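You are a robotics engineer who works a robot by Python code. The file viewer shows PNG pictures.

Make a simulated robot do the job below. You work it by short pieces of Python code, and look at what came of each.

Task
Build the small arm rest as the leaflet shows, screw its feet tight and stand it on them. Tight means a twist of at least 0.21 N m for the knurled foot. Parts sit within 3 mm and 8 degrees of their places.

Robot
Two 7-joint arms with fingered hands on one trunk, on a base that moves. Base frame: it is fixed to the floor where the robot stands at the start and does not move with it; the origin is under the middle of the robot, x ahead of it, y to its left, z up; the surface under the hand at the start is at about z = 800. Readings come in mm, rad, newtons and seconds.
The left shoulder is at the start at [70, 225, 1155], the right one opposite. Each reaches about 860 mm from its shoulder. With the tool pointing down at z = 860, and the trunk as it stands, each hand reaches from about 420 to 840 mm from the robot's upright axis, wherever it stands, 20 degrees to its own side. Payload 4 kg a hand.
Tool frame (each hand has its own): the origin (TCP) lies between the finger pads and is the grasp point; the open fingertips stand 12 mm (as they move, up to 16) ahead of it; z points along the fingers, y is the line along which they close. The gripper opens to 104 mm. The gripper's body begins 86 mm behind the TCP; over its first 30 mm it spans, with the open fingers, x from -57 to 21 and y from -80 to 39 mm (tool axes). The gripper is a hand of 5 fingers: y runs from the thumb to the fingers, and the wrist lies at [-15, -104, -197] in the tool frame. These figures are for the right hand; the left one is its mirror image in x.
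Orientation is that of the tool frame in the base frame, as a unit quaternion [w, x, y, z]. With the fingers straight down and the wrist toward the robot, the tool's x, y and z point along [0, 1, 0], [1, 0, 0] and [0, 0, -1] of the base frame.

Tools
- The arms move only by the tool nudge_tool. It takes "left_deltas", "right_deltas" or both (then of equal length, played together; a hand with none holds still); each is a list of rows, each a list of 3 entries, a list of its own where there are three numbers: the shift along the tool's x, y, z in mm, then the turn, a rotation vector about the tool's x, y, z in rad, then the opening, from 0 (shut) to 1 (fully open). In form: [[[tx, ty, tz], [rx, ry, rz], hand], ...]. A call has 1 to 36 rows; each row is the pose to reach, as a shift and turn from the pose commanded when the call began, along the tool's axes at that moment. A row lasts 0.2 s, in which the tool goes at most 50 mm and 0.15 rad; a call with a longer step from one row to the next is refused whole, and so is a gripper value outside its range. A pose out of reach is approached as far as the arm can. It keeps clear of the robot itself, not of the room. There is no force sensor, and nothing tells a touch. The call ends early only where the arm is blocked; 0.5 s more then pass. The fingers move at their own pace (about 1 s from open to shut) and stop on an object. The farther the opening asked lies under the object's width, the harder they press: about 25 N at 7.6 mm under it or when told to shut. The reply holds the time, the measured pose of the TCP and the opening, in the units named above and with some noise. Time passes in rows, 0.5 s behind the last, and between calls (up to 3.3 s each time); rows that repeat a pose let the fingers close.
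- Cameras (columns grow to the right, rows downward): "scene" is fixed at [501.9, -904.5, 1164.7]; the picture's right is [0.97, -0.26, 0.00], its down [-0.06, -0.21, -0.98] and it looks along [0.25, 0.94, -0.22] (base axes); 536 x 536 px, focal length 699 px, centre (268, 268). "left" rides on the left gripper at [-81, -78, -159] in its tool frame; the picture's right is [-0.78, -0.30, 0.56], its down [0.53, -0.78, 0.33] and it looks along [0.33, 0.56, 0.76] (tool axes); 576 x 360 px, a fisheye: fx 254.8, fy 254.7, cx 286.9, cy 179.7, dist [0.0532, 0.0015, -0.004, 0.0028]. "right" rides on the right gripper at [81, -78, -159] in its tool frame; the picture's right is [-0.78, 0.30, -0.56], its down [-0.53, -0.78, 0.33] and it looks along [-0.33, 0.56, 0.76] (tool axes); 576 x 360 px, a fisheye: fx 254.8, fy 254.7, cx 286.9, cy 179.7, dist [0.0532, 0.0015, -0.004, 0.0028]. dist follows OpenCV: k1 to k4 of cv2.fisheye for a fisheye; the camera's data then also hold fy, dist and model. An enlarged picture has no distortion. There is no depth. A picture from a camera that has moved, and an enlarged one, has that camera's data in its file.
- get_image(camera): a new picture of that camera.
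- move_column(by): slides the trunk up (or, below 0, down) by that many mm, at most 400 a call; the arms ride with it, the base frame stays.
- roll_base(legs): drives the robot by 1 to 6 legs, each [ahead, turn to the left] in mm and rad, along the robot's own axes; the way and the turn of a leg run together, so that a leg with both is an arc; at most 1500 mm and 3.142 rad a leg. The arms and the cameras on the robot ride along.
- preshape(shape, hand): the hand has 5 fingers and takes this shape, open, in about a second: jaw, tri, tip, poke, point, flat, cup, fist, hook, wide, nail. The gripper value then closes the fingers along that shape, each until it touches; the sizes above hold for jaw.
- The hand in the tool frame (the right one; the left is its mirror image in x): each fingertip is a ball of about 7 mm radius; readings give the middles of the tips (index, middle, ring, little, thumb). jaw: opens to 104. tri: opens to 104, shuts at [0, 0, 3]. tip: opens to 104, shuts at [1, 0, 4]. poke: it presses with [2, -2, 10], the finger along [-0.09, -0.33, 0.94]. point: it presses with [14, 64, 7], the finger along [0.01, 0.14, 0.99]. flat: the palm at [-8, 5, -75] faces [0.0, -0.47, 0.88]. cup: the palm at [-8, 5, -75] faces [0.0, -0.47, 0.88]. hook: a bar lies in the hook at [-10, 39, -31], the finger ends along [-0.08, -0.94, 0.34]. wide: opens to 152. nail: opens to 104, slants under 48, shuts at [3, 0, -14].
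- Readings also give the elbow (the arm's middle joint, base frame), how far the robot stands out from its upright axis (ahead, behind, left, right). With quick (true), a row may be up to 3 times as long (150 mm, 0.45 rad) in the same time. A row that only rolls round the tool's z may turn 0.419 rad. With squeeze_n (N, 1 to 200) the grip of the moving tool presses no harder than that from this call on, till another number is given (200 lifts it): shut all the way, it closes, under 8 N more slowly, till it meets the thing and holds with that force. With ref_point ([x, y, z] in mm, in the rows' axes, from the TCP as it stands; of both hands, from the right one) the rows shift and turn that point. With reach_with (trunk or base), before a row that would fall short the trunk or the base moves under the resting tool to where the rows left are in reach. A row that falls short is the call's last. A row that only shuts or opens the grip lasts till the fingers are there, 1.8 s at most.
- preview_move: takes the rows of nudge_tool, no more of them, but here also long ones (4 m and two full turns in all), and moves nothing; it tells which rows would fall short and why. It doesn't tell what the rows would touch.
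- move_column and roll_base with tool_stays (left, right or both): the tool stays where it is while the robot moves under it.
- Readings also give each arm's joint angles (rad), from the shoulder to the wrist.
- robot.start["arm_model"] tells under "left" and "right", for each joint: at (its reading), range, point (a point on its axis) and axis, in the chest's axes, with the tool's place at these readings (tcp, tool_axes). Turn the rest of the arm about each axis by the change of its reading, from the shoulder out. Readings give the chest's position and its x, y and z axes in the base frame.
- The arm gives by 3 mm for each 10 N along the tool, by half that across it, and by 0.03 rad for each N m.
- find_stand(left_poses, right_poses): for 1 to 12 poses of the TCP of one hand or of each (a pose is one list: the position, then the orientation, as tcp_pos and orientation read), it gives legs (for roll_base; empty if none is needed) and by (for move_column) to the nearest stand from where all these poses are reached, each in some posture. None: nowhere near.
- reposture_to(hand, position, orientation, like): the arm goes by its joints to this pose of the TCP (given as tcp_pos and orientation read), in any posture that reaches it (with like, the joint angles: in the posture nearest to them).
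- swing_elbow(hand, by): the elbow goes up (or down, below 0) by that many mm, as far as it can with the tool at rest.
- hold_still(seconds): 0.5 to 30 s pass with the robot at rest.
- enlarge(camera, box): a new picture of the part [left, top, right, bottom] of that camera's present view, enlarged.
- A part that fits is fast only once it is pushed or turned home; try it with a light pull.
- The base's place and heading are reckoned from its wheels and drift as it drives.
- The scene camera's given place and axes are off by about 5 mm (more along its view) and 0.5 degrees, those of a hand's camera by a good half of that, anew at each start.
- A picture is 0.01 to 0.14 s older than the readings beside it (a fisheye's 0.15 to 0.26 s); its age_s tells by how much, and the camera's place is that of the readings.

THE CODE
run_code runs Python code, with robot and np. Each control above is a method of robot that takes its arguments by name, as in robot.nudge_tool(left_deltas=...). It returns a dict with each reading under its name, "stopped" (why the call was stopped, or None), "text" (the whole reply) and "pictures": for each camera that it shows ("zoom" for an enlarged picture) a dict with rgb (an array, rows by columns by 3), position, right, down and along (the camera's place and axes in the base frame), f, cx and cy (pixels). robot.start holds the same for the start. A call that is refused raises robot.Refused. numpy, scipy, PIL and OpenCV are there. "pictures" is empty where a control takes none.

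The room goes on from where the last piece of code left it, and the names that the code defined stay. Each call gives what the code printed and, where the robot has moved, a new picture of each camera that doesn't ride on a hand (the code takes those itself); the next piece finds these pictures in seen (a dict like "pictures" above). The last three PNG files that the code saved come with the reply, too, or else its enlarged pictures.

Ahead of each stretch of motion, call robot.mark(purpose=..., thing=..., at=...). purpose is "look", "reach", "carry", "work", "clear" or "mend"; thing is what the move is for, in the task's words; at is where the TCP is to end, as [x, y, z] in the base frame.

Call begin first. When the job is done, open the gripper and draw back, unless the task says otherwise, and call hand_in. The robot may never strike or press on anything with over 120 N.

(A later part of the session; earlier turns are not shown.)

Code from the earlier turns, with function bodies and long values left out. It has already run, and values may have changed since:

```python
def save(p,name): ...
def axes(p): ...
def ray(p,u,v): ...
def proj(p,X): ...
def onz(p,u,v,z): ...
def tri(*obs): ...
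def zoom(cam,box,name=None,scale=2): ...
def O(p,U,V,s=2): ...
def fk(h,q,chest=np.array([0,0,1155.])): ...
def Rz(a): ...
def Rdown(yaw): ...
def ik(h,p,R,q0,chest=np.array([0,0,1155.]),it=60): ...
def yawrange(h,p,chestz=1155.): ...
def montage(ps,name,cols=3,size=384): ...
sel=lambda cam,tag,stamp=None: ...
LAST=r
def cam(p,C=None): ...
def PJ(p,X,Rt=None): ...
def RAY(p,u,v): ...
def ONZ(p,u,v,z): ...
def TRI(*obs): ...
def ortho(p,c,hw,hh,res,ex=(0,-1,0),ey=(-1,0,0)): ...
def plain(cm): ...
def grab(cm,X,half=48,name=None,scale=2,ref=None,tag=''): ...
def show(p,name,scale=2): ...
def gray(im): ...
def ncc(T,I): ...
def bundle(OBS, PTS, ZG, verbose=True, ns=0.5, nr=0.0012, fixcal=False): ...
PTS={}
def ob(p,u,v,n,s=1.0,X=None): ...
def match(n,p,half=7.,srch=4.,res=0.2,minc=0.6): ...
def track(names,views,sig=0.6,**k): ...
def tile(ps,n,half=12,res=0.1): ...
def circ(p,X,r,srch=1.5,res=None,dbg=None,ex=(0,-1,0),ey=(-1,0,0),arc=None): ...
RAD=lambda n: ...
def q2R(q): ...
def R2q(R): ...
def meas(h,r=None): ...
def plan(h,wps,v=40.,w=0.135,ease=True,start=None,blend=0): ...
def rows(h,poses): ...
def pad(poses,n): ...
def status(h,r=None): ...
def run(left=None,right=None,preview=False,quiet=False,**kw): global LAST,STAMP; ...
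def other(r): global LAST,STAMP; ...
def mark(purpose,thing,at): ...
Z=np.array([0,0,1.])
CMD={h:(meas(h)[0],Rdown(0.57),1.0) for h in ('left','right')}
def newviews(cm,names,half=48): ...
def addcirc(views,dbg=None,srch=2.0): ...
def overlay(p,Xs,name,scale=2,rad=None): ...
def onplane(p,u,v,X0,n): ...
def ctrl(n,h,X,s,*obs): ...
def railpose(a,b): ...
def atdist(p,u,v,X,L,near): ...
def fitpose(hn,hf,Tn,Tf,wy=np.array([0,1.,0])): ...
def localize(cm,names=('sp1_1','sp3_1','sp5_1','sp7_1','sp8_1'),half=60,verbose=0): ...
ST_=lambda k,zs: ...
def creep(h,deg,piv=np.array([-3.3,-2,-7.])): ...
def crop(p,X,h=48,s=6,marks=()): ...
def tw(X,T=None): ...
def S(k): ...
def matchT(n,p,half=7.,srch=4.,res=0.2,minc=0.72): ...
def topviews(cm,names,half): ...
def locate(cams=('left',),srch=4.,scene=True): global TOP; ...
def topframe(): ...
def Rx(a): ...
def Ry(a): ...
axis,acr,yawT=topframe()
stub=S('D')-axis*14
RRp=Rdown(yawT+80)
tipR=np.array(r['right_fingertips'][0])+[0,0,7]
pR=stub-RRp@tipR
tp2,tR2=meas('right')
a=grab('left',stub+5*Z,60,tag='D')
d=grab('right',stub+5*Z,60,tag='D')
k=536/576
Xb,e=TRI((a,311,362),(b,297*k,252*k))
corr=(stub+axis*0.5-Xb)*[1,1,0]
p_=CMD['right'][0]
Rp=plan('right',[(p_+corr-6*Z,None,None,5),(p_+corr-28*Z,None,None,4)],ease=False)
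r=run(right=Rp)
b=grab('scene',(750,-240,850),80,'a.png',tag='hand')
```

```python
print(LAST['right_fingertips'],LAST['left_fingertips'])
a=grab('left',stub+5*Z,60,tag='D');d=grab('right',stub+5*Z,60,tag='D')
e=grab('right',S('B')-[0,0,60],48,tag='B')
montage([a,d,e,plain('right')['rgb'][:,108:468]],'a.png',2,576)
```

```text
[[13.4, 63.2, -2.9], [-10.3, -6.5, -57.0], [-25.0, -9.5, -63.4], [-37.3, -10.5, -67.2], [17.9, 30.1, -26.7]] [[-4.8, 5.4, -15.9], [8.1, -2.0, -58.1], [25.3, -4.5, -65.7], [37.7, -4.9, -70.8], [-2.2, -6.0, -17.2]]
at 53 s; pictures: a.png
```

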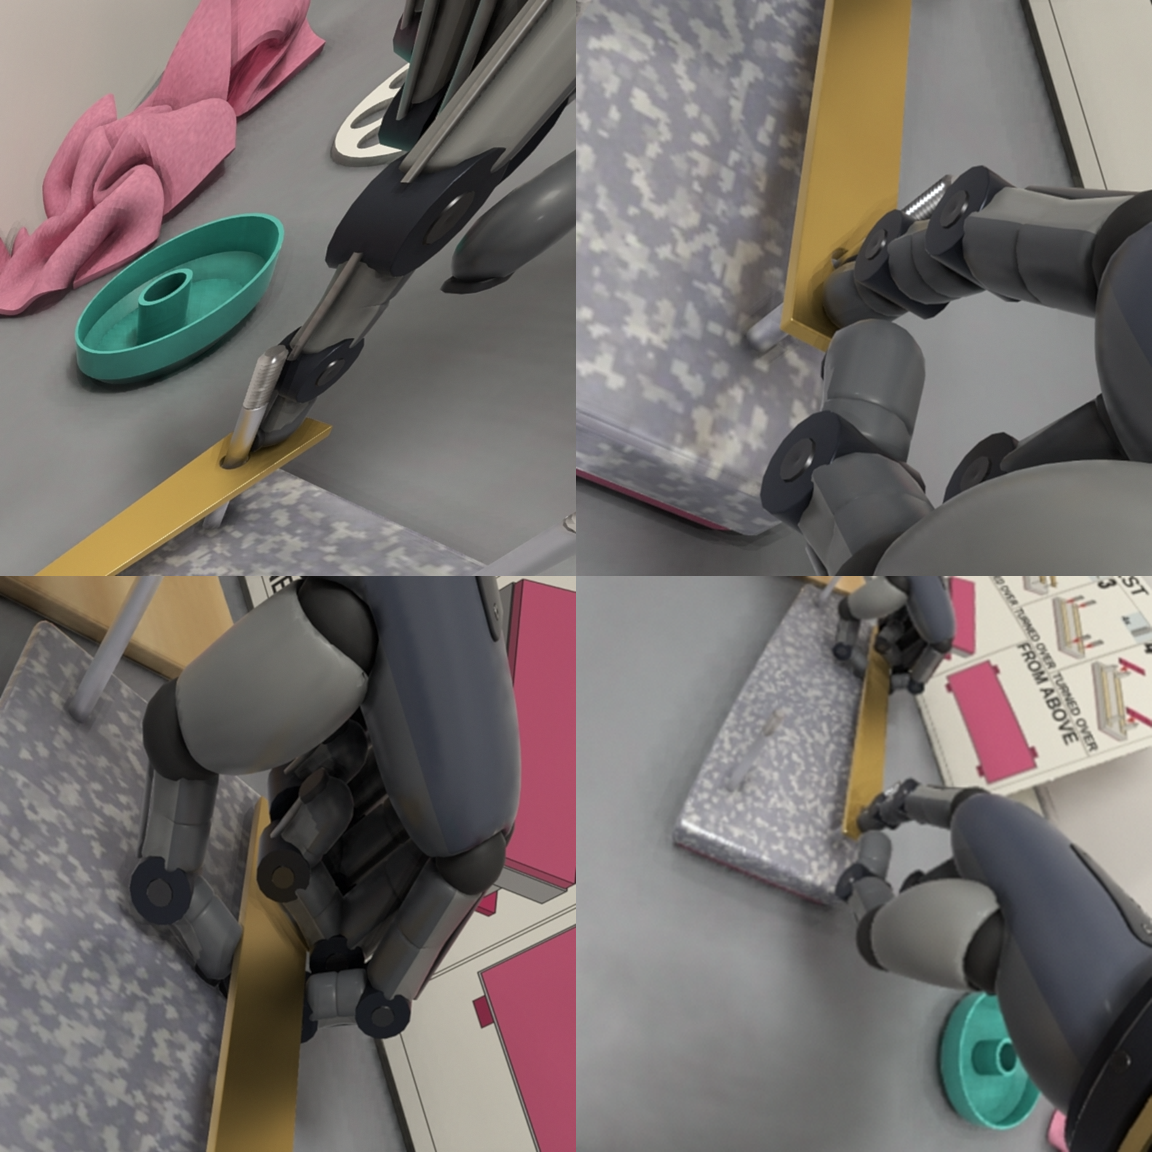

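```python
p_=CMD['right'][0]
r=run(right=plan('right',[(p_-10*Z,None,None,2.5)],ease=False)); status('left'); print(r['right_fingertips'][0])
b=grab('scene',(750,-240,850),80,'a.png',tag='hand')
a=grab('left',stub+5*Z,60,'b.png',1,tag='D')
```

```text
right tcp [ 740.2 -399.9  867.3] err [ 0.71  1.37 13.4 ] rot err mrad [ 47.55 -18.38  -4.97] grip 0.2 elbow [415.0, -581.7, 1053.4] chest z 1236.2 t 54.5
left tcp [ 770.  -159.9  824.3] err [-1.87  1.88 -0.2 ] rot err mrad [0.63 3.98 4.26] grip 0.1 elbow [498.6, 139.8, 1074.5] chest z 1236.2 t 54.5
[14.0, 64.3, -0.4]
at 54 s; pictures: scene, a.png, b.png
```

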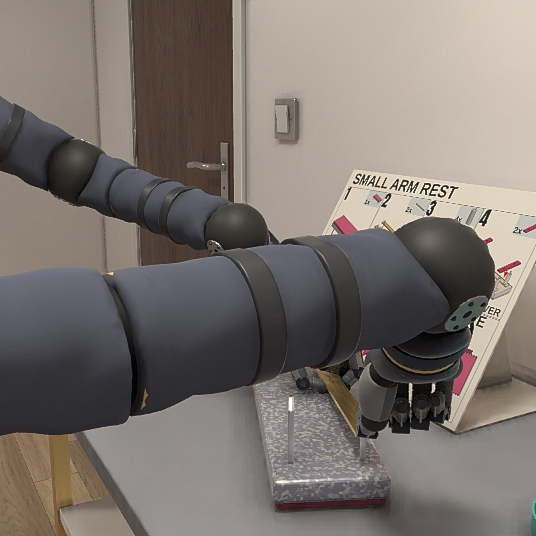

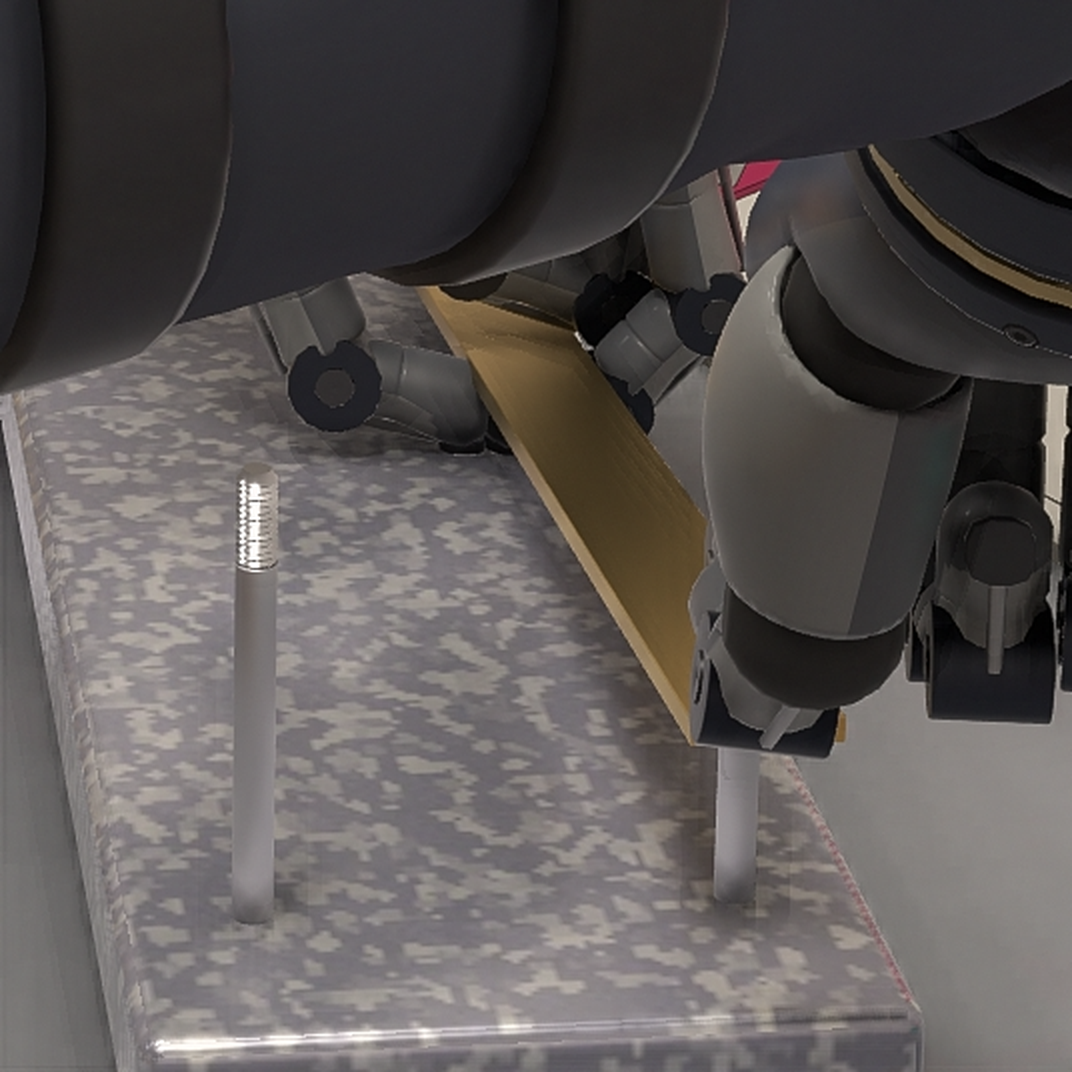

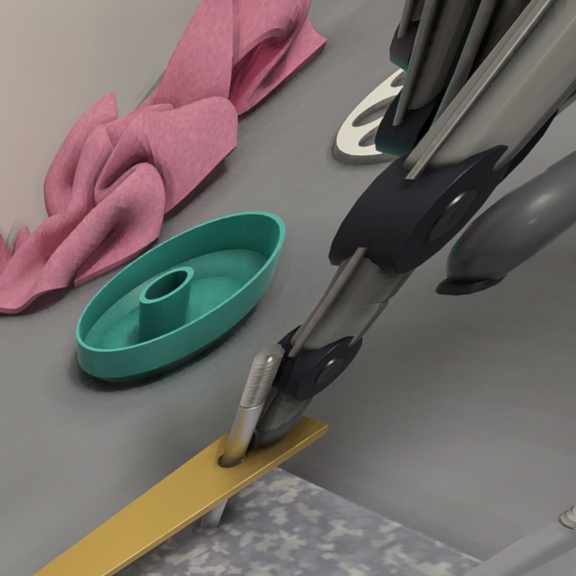

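```python
p_,R_,_=CMD['left']; piv=np.array([-2,-10,-8.]); Pw=p_+R_@piv-0.8*Z
def rolled(a): 
    R=R_@Rx(a); return (Pw-R@piv,R,0.0)
mark('mend','first brass rail (pry its low end up)',rolled(-15)[0])
r=run(left=[rolled(a) for a in (-3,-7,-11,-15)]); status('right'); print(r['left_fingertips'])
b=grab('scene',(750,-240,850),80,'a.png',tag='hand')
a=grab('left',stub+5*Z,60,tag='D');e=grab('right',S('B')-[0,60,60],48,tag='B'); montage([a,e],'b.png',2,576)
```

```text
left tcp [ 769.4 -159.2  825.4] err [-4.21  2.68 -1.15] rot err mrad [10.13 62.97  2.01] grip 0.1 elbow [482.9, 151.1, 1053.4] chest z 1234.3 t 55.8
right tcp [ 739.8 -398.6  870.2] err [ 0.31  2.67 16.3 ] rot err mrad [ 53.5  -19.41   4.88] grip 0.2 elbow [414.7, -577.5, 1056.7] chest z 1234.3 t 55.8
[[-4.1, 7.2, -13.9], [8.1, -2.0, -58.1], [25.3, -4.5, -65.7], [37.7, -4.9, -70.8], [-2.0, -5.3, -17.3]]
at 56 s; pictures: scene, a.png, b.png
```

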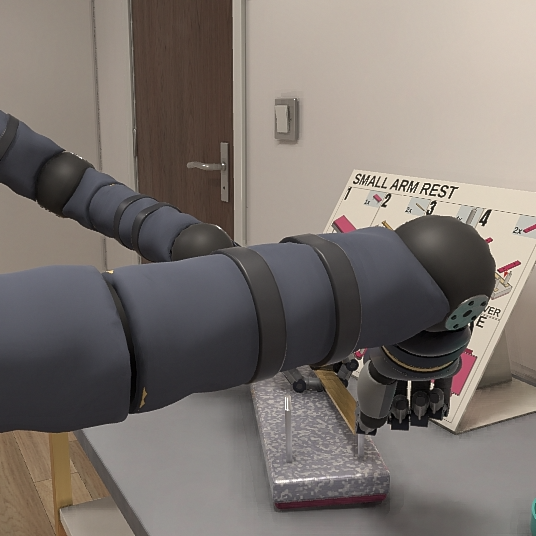

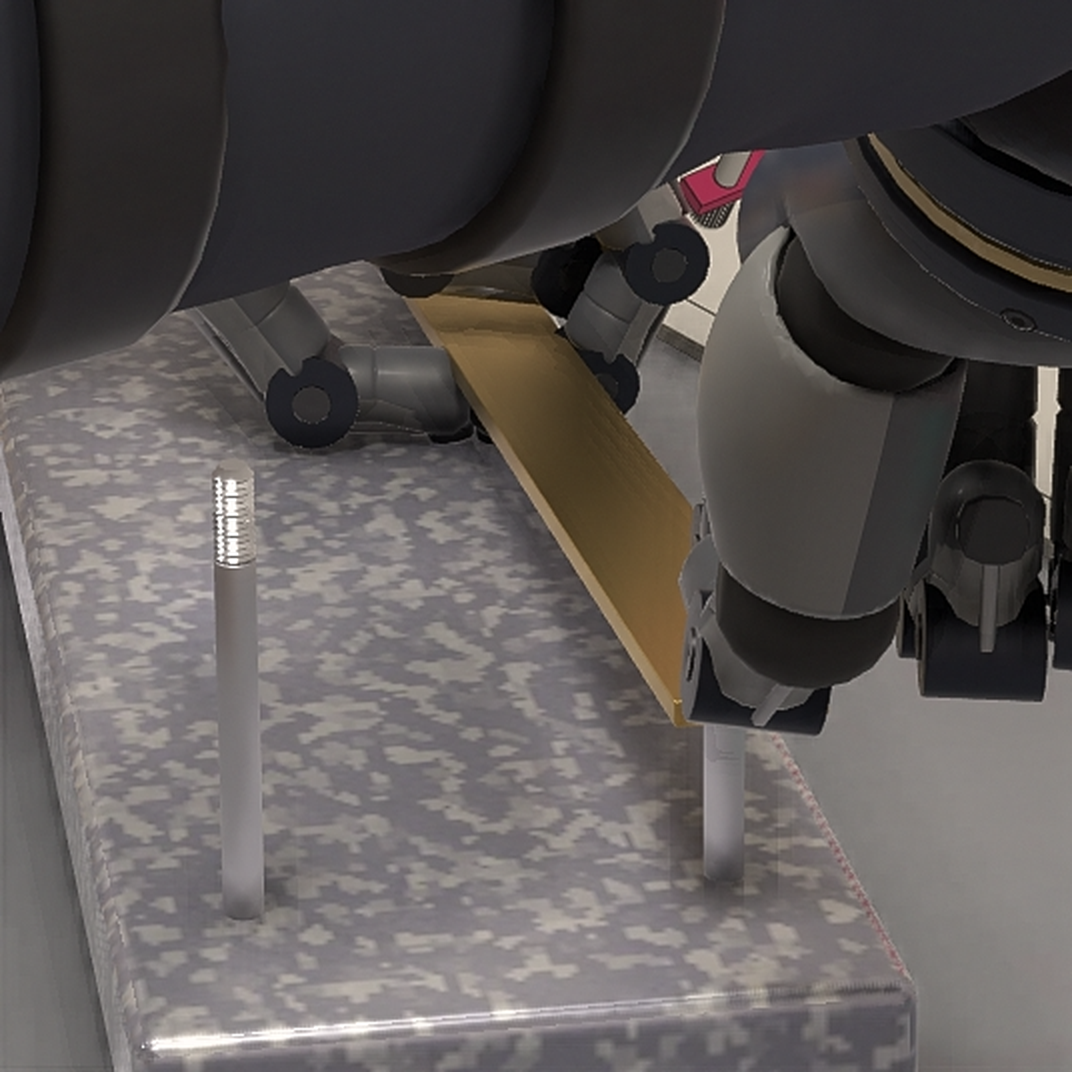

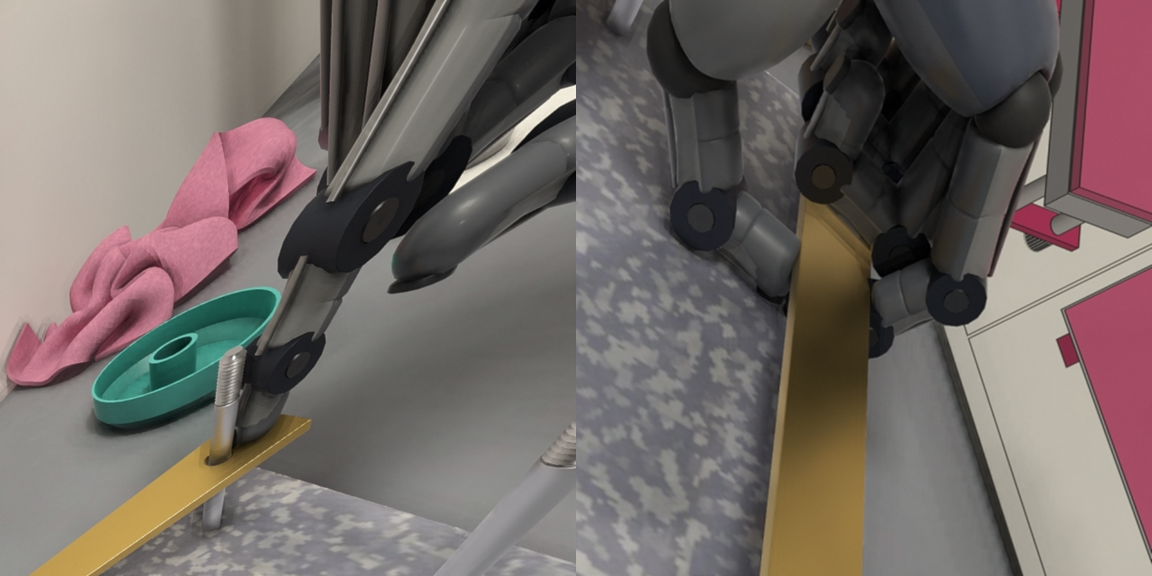

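```python
pr_=CMD['right'][0]
mark('mend','first brass rail (ease off)',rolled(0)[0])
Lp=[rolled(a) for a in (-12,-8,-4,0,0,0)]
Rp=[CMD['right']]*2+plan('right',[(pr_+30*Z-axis*3,None,None,8)],ease=False)
r=run(left=Lp,right=Rp)
locate(('left','right'),srch=6)
X=S('D').copy();X[2]=866
a=grab('left',X,48,tag='D');d=grab('right',X,48,tag='D');b=grab('scene',X,45,tag='D')
montage([crop(a,X,48,6)[0],crop(d,X,96,3)[0],b,d],'a.png',2,576)
```

```text
left tcp [ 771.9 -162.4  824.6] err [ 0.03 -0.62  0.9 ] rot err mrad [-11.72  -6.4    1.63] grip 0.1 elbow [495.5, 135.6, 1076.9] chest z 1235.1 t 57.6
right tcp [ 738.3 -403.5  884.8] err [-0.69  0.72  0.9 ] rot err mrad [ 0.34  1.97 -6.94] grip 96.0 elbow [417.2, -588.1, 1065.0] chest z 1235.1 t 57.6
top [14.05  4.19 15.04] n {'scene': 26, 'left': 16, 'right': 58} rms 1.95 cam [  0.4    3.29  -1.04 -10.22  -0.04   1.2   -0.64   5.61  -0.54  -8.37   0.26   0.81]
at 58 s; pictures: scene, a.png
```

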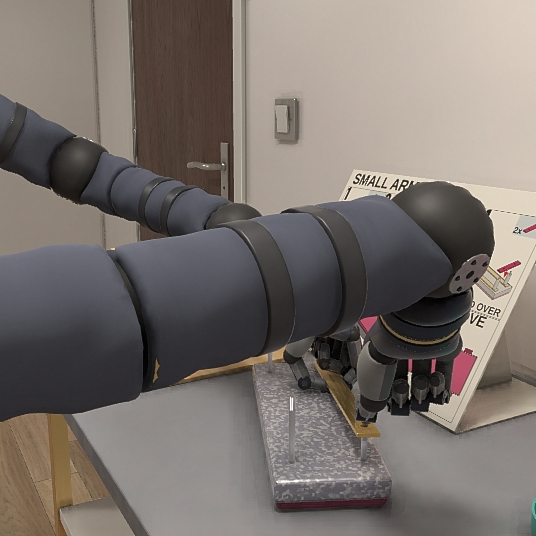

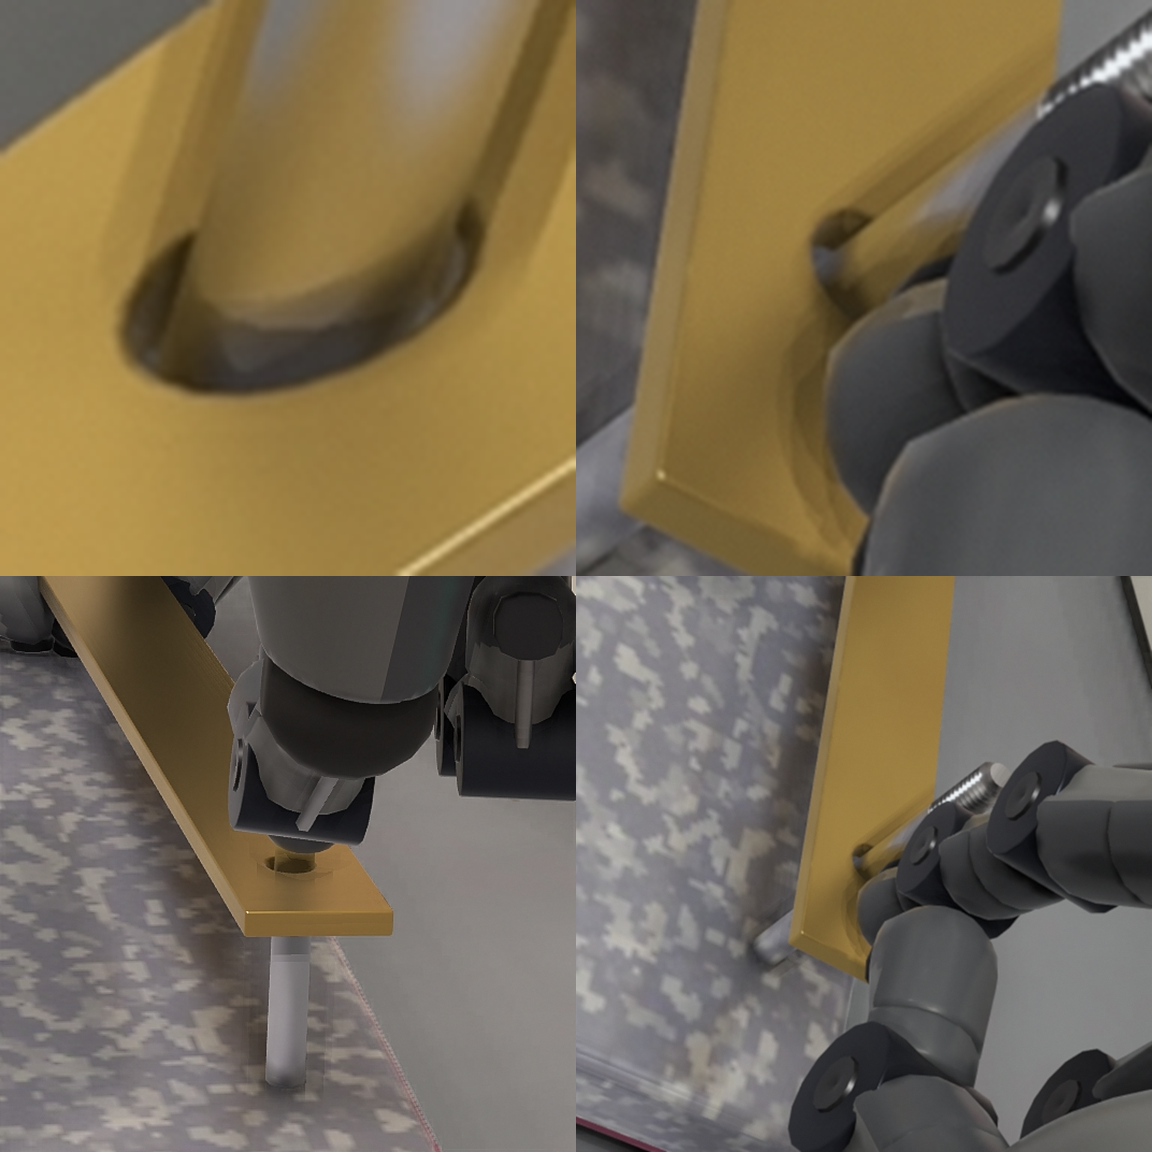

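```python
axis,acr,yawT=topframe()
p_,R_,_=CMD['left']
pv=S('B')+axis*50-acr*5+[0,0,30]
mark('mend','first brass rail (see its far hole)',pv)
Lp=[(p_+[0,0,1],R_,18/104),(p_+[0,0,2],R_,36/104),(p_+[0,0,3],R_,40/104)]
Lp+=plan('left',[(p_+[0,0,45]+acr*4,None,None,15),(p_+[0,0,95]+axis*15,None,None,30),(pv,Rdown(yawT),None,30)],start=Lp[-1],blend=1)
r=run(left=Lp)
locate(('left','right'),srch=6)
X=S('B').copy();X[2]=840
a=grab('left',X,48,tag='B');d=grab('right',X,48,tag='B');b=grab('scene',X,45,tag='B')
X2=S('D').copy();X2[2]=866
montage([crop(a,X,72,4)[0],crop(d,X,72,4)[0],a,grab('scene',X2,45)],'a.png',2,576)
```

```text
left tcp [789.8 -49.2 930.6] err [-1.24 -1.25  0.13] rot err mrad [-1.07  4.34  0.3 ] grip 40.9 elbow [490.6, 223.7, 1137.9] chest z 1234.7 t 61.3
top [14.05  4.19 15.04] n {'scene': 0, 'left': 0, 'right': 0} rms 0.0 cam [0. 0. 0. 0. 0. 0. 0. 0. 0. 0. 0. 0.]
at 61 s; pictures: scene, a.png
```

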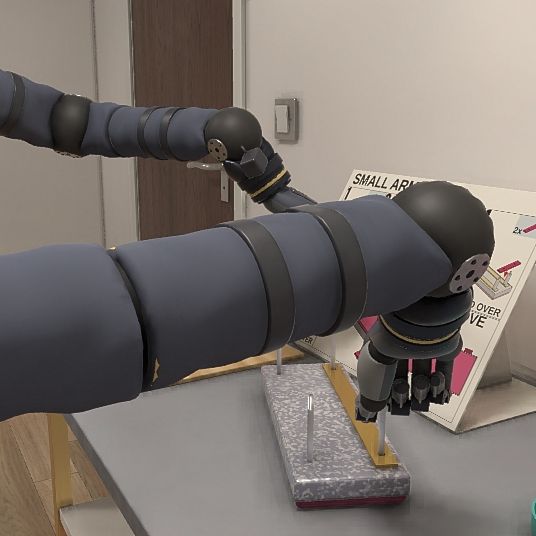

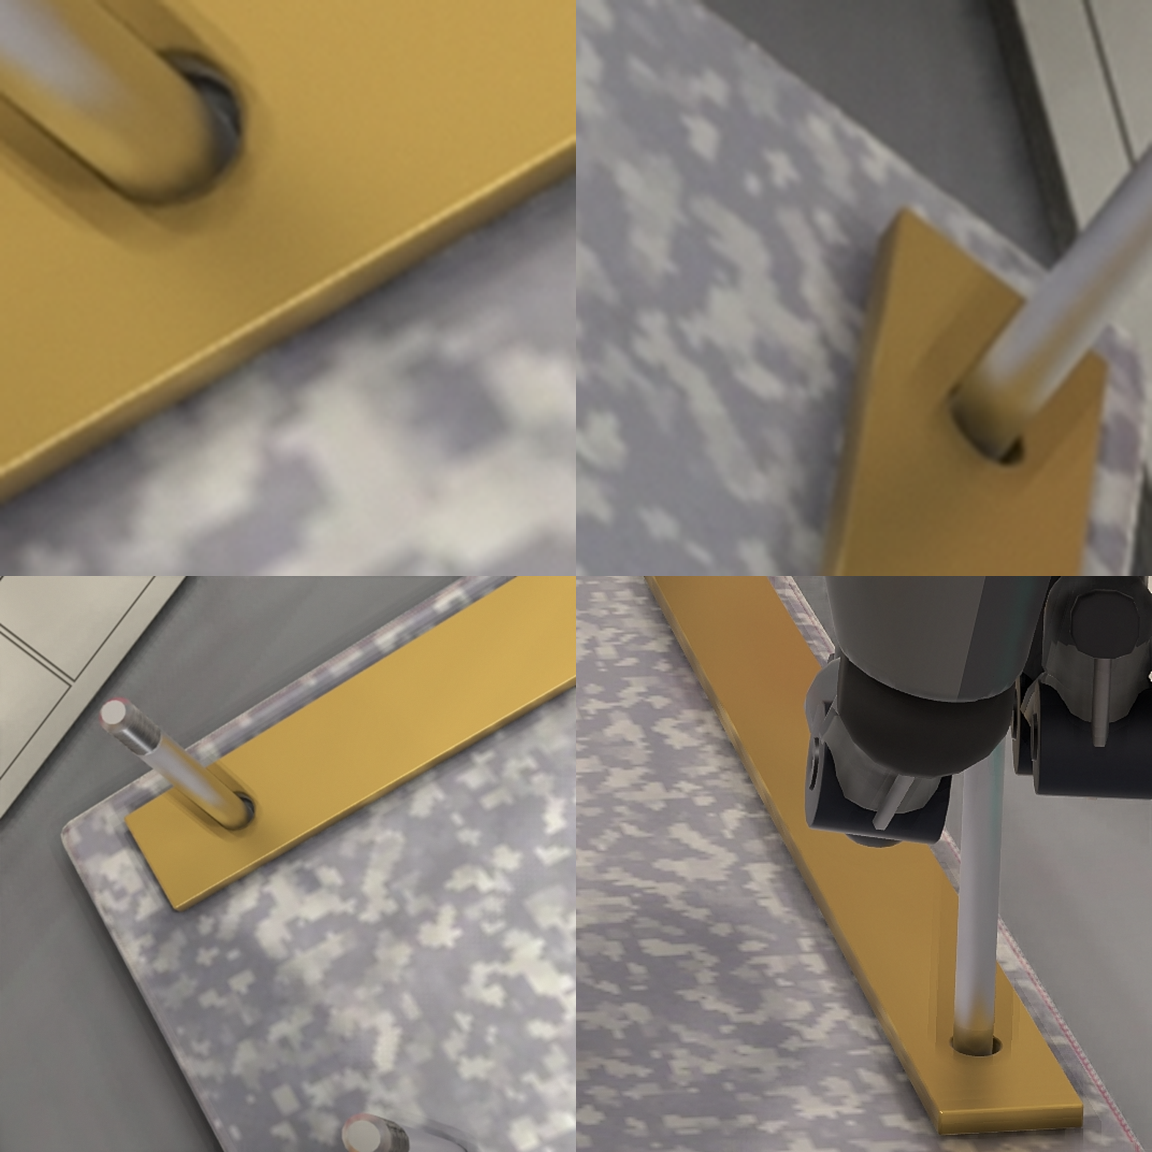

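```python
ps=plain('scene')
Xc=ONZ(ps,310.5,395,900.47); Xb=ONZ(a,114,136,900.47); print(Xc,Xb)
def topfrom(k1,X1,k2,X2):
    d0=PTS[k2+'@top']-PTS[k1+'@top']; d1=X2-X1; th=np.arctan2(d1[1],d1[0])-np.arctan2(d0[1],d0[0])
    m=(tw(PTS[k1+'@top'],[0,0,th])+tw(PTS[k2+'@top'],[0,0,th]))/2; s=(X1+X2)/2-m
    return np.array([s[0],s[1],th])
TOP=topfrom('C',Xc,'B',Xb); print(TOP)
locate(('left','right'),srch=8)
axis,acr,yawT=topframe(); print(yawT,[S(k) for k in 'ABCD'])
show(plain('left'),'a.png')
```

```text
[ 698.55 -317.38  900.47] [799.09 -97.74 900.47]
[27.82  2.32  0.04]
top [28.23  1.35 40.71] n {'scene': 32, 'left': 37, 'right': 71} rms 0.35 cam [ 0.08 -1.54  0.4  -1.24 -0.18 -0.31 -1.6   0.92 -0.67 -0.39  1.76  0.15]
-7.791487851993438 [array([730.26, -90.09, 900.47]), array([799.34, -99.62, 900.47]), array([ 699.12, -317.45,  900.47]), array([ 768.3 , -326.67,  900.47])]
at 61 s; pictures: a.png
```

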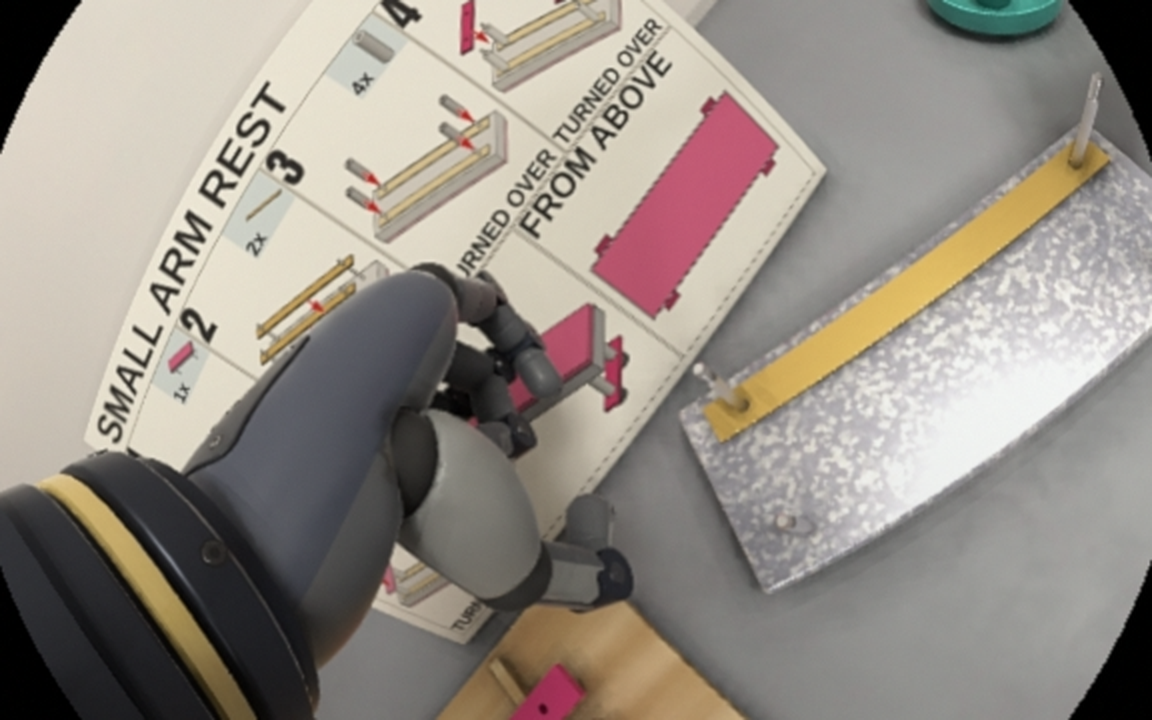

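```python
r2,yaw2=railpose('rail2_holeL','rail2_holeR'); R2=Rdown(yaw2); print(r2,yaw2)
loc=lambda X:(R2.T@(X-r2))*[1,1,-1]
for k in ('s2','s3','f2','p1_L','p1_R'): print(k,loc(PTS[k]))
t=sel('left','p1_L',0); u1=PTS['p1_L']-PTS['p1_R']; u1/=np.linalg.norm(u1); w1=np.cross(u1,Z); w1/=np.linalg.norm(w1); n1=np.cross(w1,u1)
for uv in [(183,340),(236,376),(430,49),(499,82)]:
    X=onplane(t,*uv,PTS['p1_L'],n1); print(loc(X),X[2],(X-PTS['p1_L'])@u1,(X-PTS['p1_L'])@w1)
for uv in [(152,424),(133,443),(400,208),(376,228)]: print('ledge',loc(ONZ(t,*uv,r2[2]-4)))
bx,by=148,-157.5
for cz in (1155,1235):
    for off in (0,-50):
        print(cz,off,{h:{k:yawrange(h,S(k)-[bx-off,by,-8],cz) for k in 'ABCD'} for h in ('left','right')})
```

```text
[614.17 173.81 820.48] 16.12578256587213
s2 [-53.9  -42.14  37.72]
s3 [ 26.03 -43.25  37.72]
f2 [-17.89 -48.51   3.3 ]
p1_L [-23.09  39.48  -2.19]
p1_R [-92.63  42.3    4.37]
[ 7.66 48.85 -5.04] 815.4315695010048 30.473410872767555 10.611401974069649
[ 5.38 25.1  -4.92] 815.5549766410527 29.15831967700288 -13.214717076593018
[-121.09   55.66    7.11] 827.5823183551214 -99.01134044548311 12.19363675966622
[-122.53   29.78    7.14] 827.619746183393 -99.41019100969982 -13.716797245221423
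ledge [37.81 33.77 -4.  ]
ledge [47.51 33.66 -4.  ]
ledge [-73.77  26.89  -4.  ]
ledge [-63.73  27.76  -4.  ]
1155 0 {'left': {'A': [-170, 140], 'B': [-110, 90], 'C': [-120, 40], 'D': [-90, 20]}, 'right': {'A': [-80, 130], 'B': [-50, 90], 'C': [-130, 210], 'D': [-140, 130]}}
1155 -50 {'left': {'A': [-220, 120], 'B': [-140, 120], 'C': [-150, 40], 'D': [-110, 30]}, 'right': {'A': [-100, 170], 'B': [-70, 120], 'C': [-120, 230], 'D': [-140, 200]}}
1235 0 {'left': {'A': [-150, 80], 'B': [-100, 90], 'C': [-120, 30], 'D': [-80, 10]}, 'right': {'A': [-70, 120], 'B': [-50, 90], 'C': [-90, 210], 'D': [-130, 120]}}
1235 -50 {'left': {'A': [-220, 110], 'B': [-130, 80], 'C': [-140, 40], 'D': [-110, 20]}, 'right': {'A': [-50, 160], 'B': [-70, 110], 'C': [-80, 230], 'D': [-90, 200]}}
at 61 s; pictures: none, as the robot has not moved
```

```python
g2=r2+R2@[5,-2,0]; g2[2]=824
mark('reach','second brass rail',g2)
r=other(robot.preshape(shape='tri',hand='left')); print(r['left_fingertips'])
CMD['left']=(CMD['left'][0],CMD['left'][1],1.0)
Lp=plan('left',[(g2+[25,-30,105],R2,32/104),(g2+55*Z,None,30/104,22)],blend=1)
pr_=CMD['right'][0]
Rp=plan('right',[(pr_+[0,-15,60],None,None),((690,-520,1150),Rdown(15),None)],blend=1)
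run(left=Lp,right=Rp,preview=True)
r=run(left=Lp+[Lp[-1]],right=Rp); print(r['left_fingertips'])
zh=grab('scene',g2+40*Z,60,'a.png',tag='hand'); zh2=grab('left',g2+20*Z,90,'b.png',tag='hand')
```

```text
[[-7.6, 57.7, 2.4], [9.1, 53.9, 3.6], [24.6, -7.6, -55.4], [36.6, -10.1, -61.7], [-2.4, -57.8, 1.8]]
11 rows: every row is in reach
left fingertips at the last pose, as now bent (base frame): [[669.0, 187.0, 877.0], [665.0, 202.0, 876.0], [597.0, 200.0, 935.0], [591.0, 211.0, 942.0], [554.0, 162.0, 878.0]]
right fingertips at the last pose, as now bent (base frame): [[747.0, -490.0, 1150.0], [686.0, -531.0, 1207.0], [687.0, -546.0, 1213.0], [690.0, -558.0, 1217.0], [715.0, -494.0, 1177.0]]
left tcp [610.1 178.1 879.5] err [-0.76  0.05  0.5 ] rot err mrad [-2.4  -3.2   2.35] grip 28.8 elbow [301.9, 379.0, 1169.2] chest z 1234.8 t 66.5
right tcp [ 690.2 -519.3 1149.8] err [ 0.2  0.7 -0.2] rot err mrad [-3.65 -4.76 -0.81] grip 0.0 elbow [364.2, -671.8, 1171.2] chest z 1234.8 t 66.5
[[-7.5, 22.6, 4.4], [8.4, 21.4, 3.9], [24.6, -7.6, -55.4], [36.8, -7.5, -61.8], [0.1, -23.3, 2.7]]
at 67 s; pictures: scene, a.png, b.png
```

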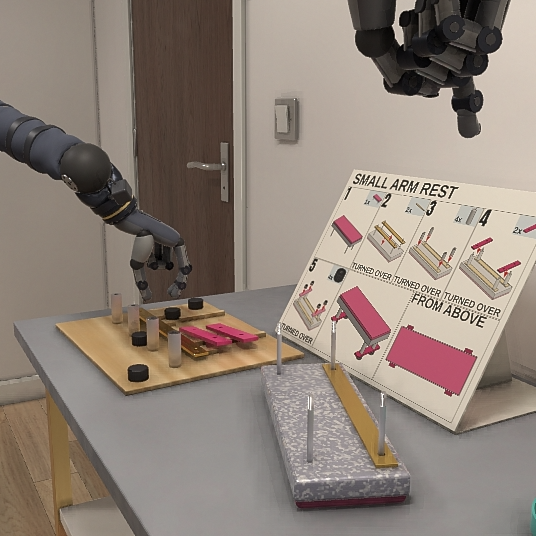

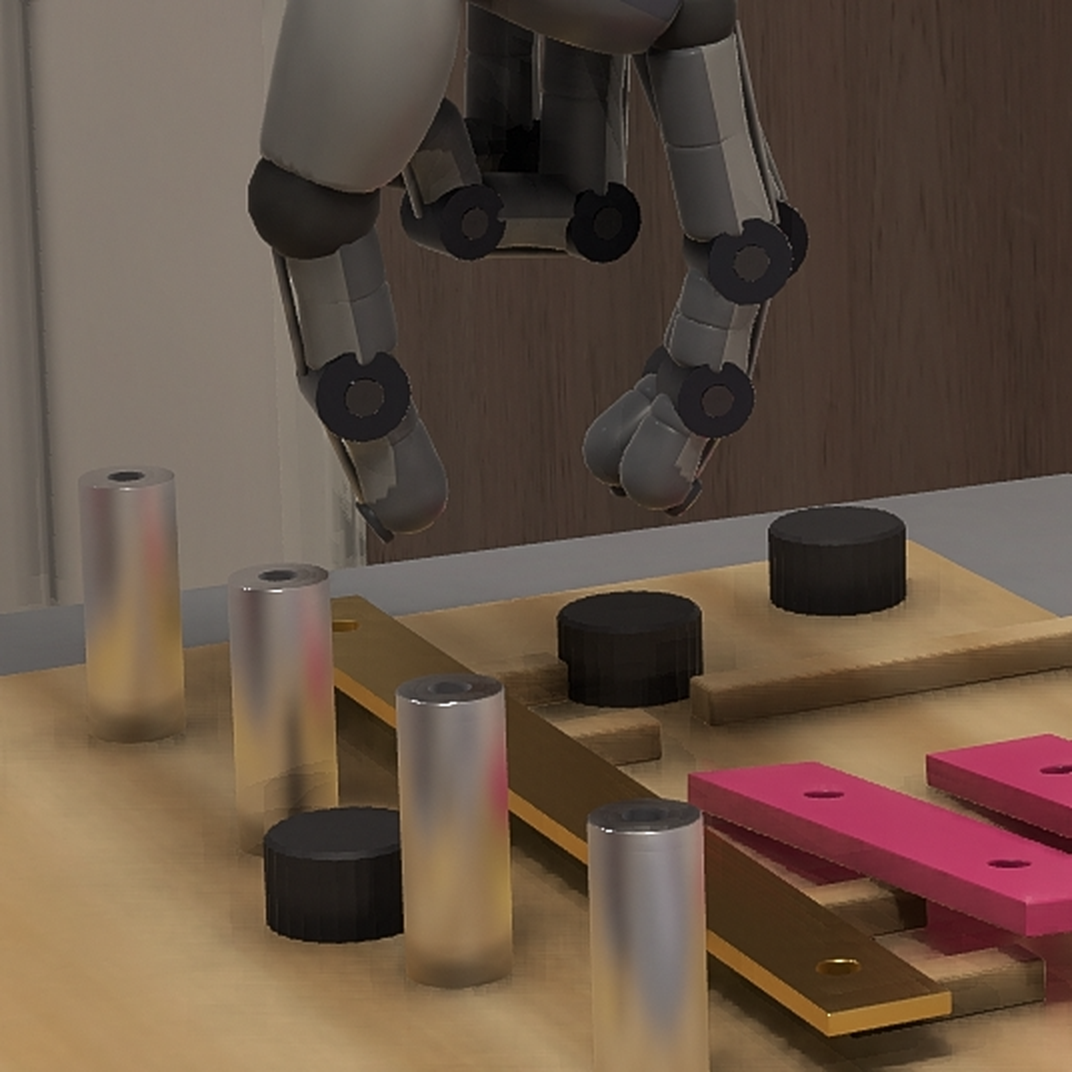

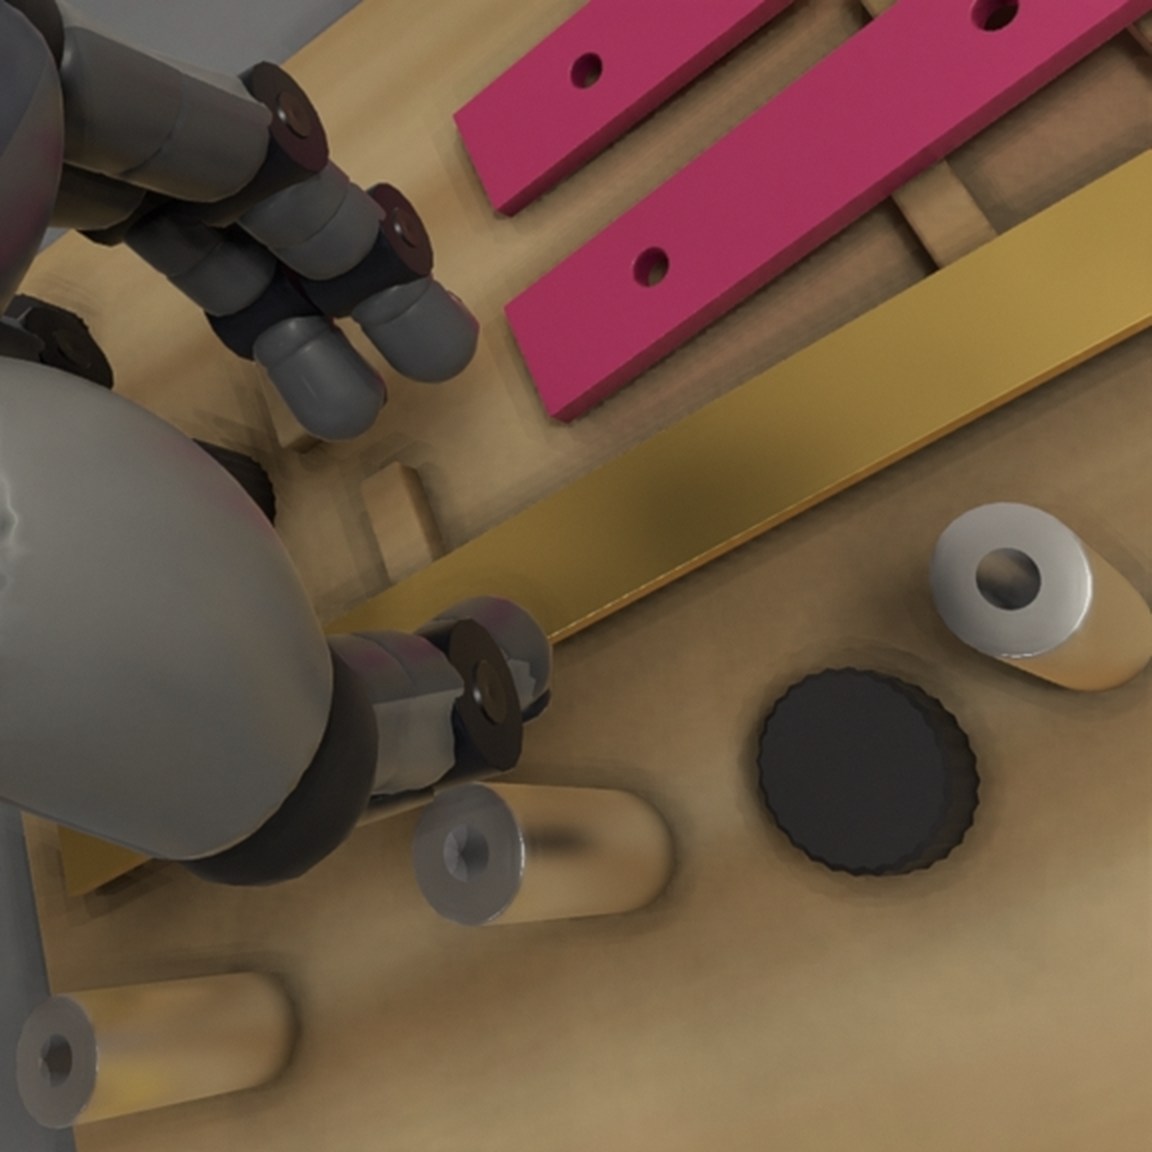

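```python
def offs(names,cm='left',srch=2.5):
    out=[]
    for p in newviews(cm,names):
        n=p['tag']; uv,Xc=circ(p,PTS[n],RAD(n),srch=srch); out.append(Xc-PTS[n]); print(n,(Xc-PTS[n])[:2],end='; ')
    print(); return np.median(out,0)
o=offs(['rail2_holeR','p1_L','p1_R','p2_L','s2','s3']); print(o, meas('left')[0]-CMD['left'][0])
```

```text
rail2_holeR [0.05 1.33]; p1_L [0.03 1.53]; p1_R [-0.03  1.21]; p2_L [0.19 1.39]; s2 [-0.07  1.41]; s3 [0.03 1.91]; 
[0.03 1.4  0.  ] [-0.76  0.05  0.5 ]
at 67 s; pictures: 462_zoom.png, 463_zoom.png, 464_zoom.png
```

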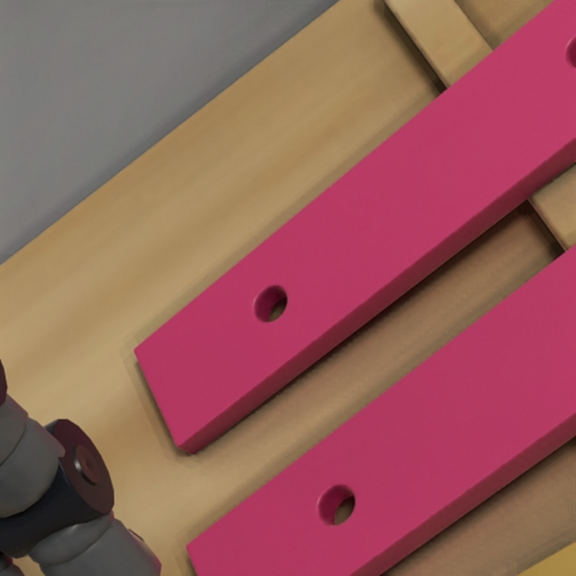

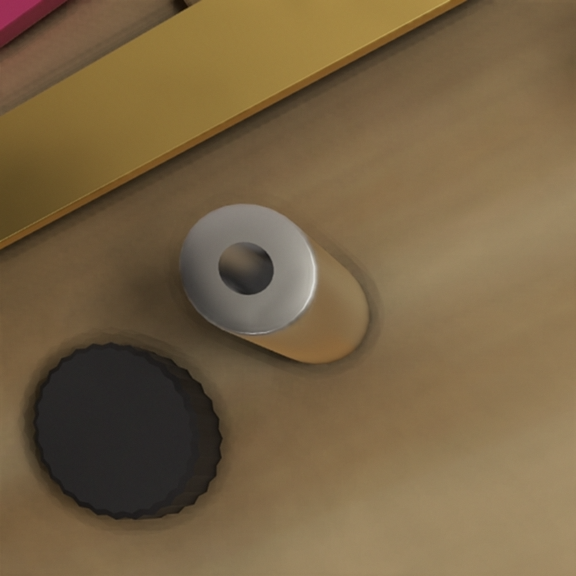

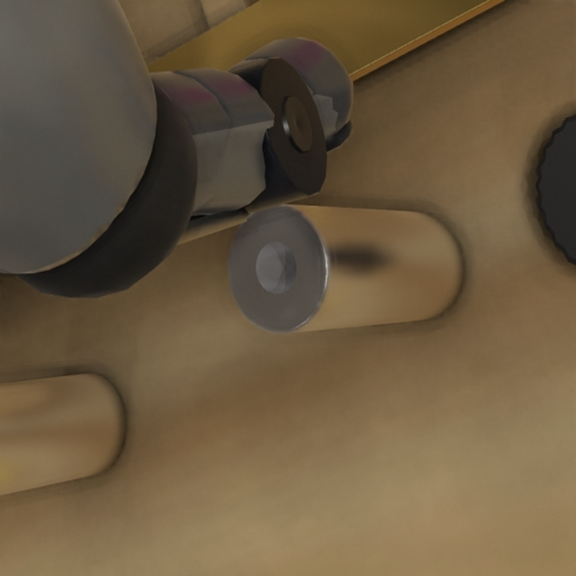

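```python
g2=r2+[0.8,1.35,0]+R2@[4,-1.2,0]; g2[2]=822
Lp=plan('left',[(g2+25*Z,None,26.5/104,16),(g2+3*Z,None,None,9)])
Lp+=[(g2+1.5*Z,R2,23/104),(g2,R2,23/104),(g2,R2,0.0)]
r=run(left=Lp,squeeze_n=10); print(r['left_fingertips'])
zh=grab('scene',g2+10*Z,60,'a.png',tag='hand'); zh2=grab('left',g2,90,'b.png',tag='hand')
```

```text
left tcp [611.4 177.8 823.9] err [-1.3  -0.87  1.9 ] rot err mrad [-2.4  -3.2   2.35] grip 20.0 elbow [312.7, 369.3, 1147.0] chest z 1235.3 t 68.9
[[-7.8, 14.7, 3.2], [9.1, 15.2, 3.2], [24.8, -7.3, -56.5], [36.4, -7.5, -63.0], [-0.9, -14.1, 2.1]]
at 69 s; pictures: scene, a.png, b.png
```

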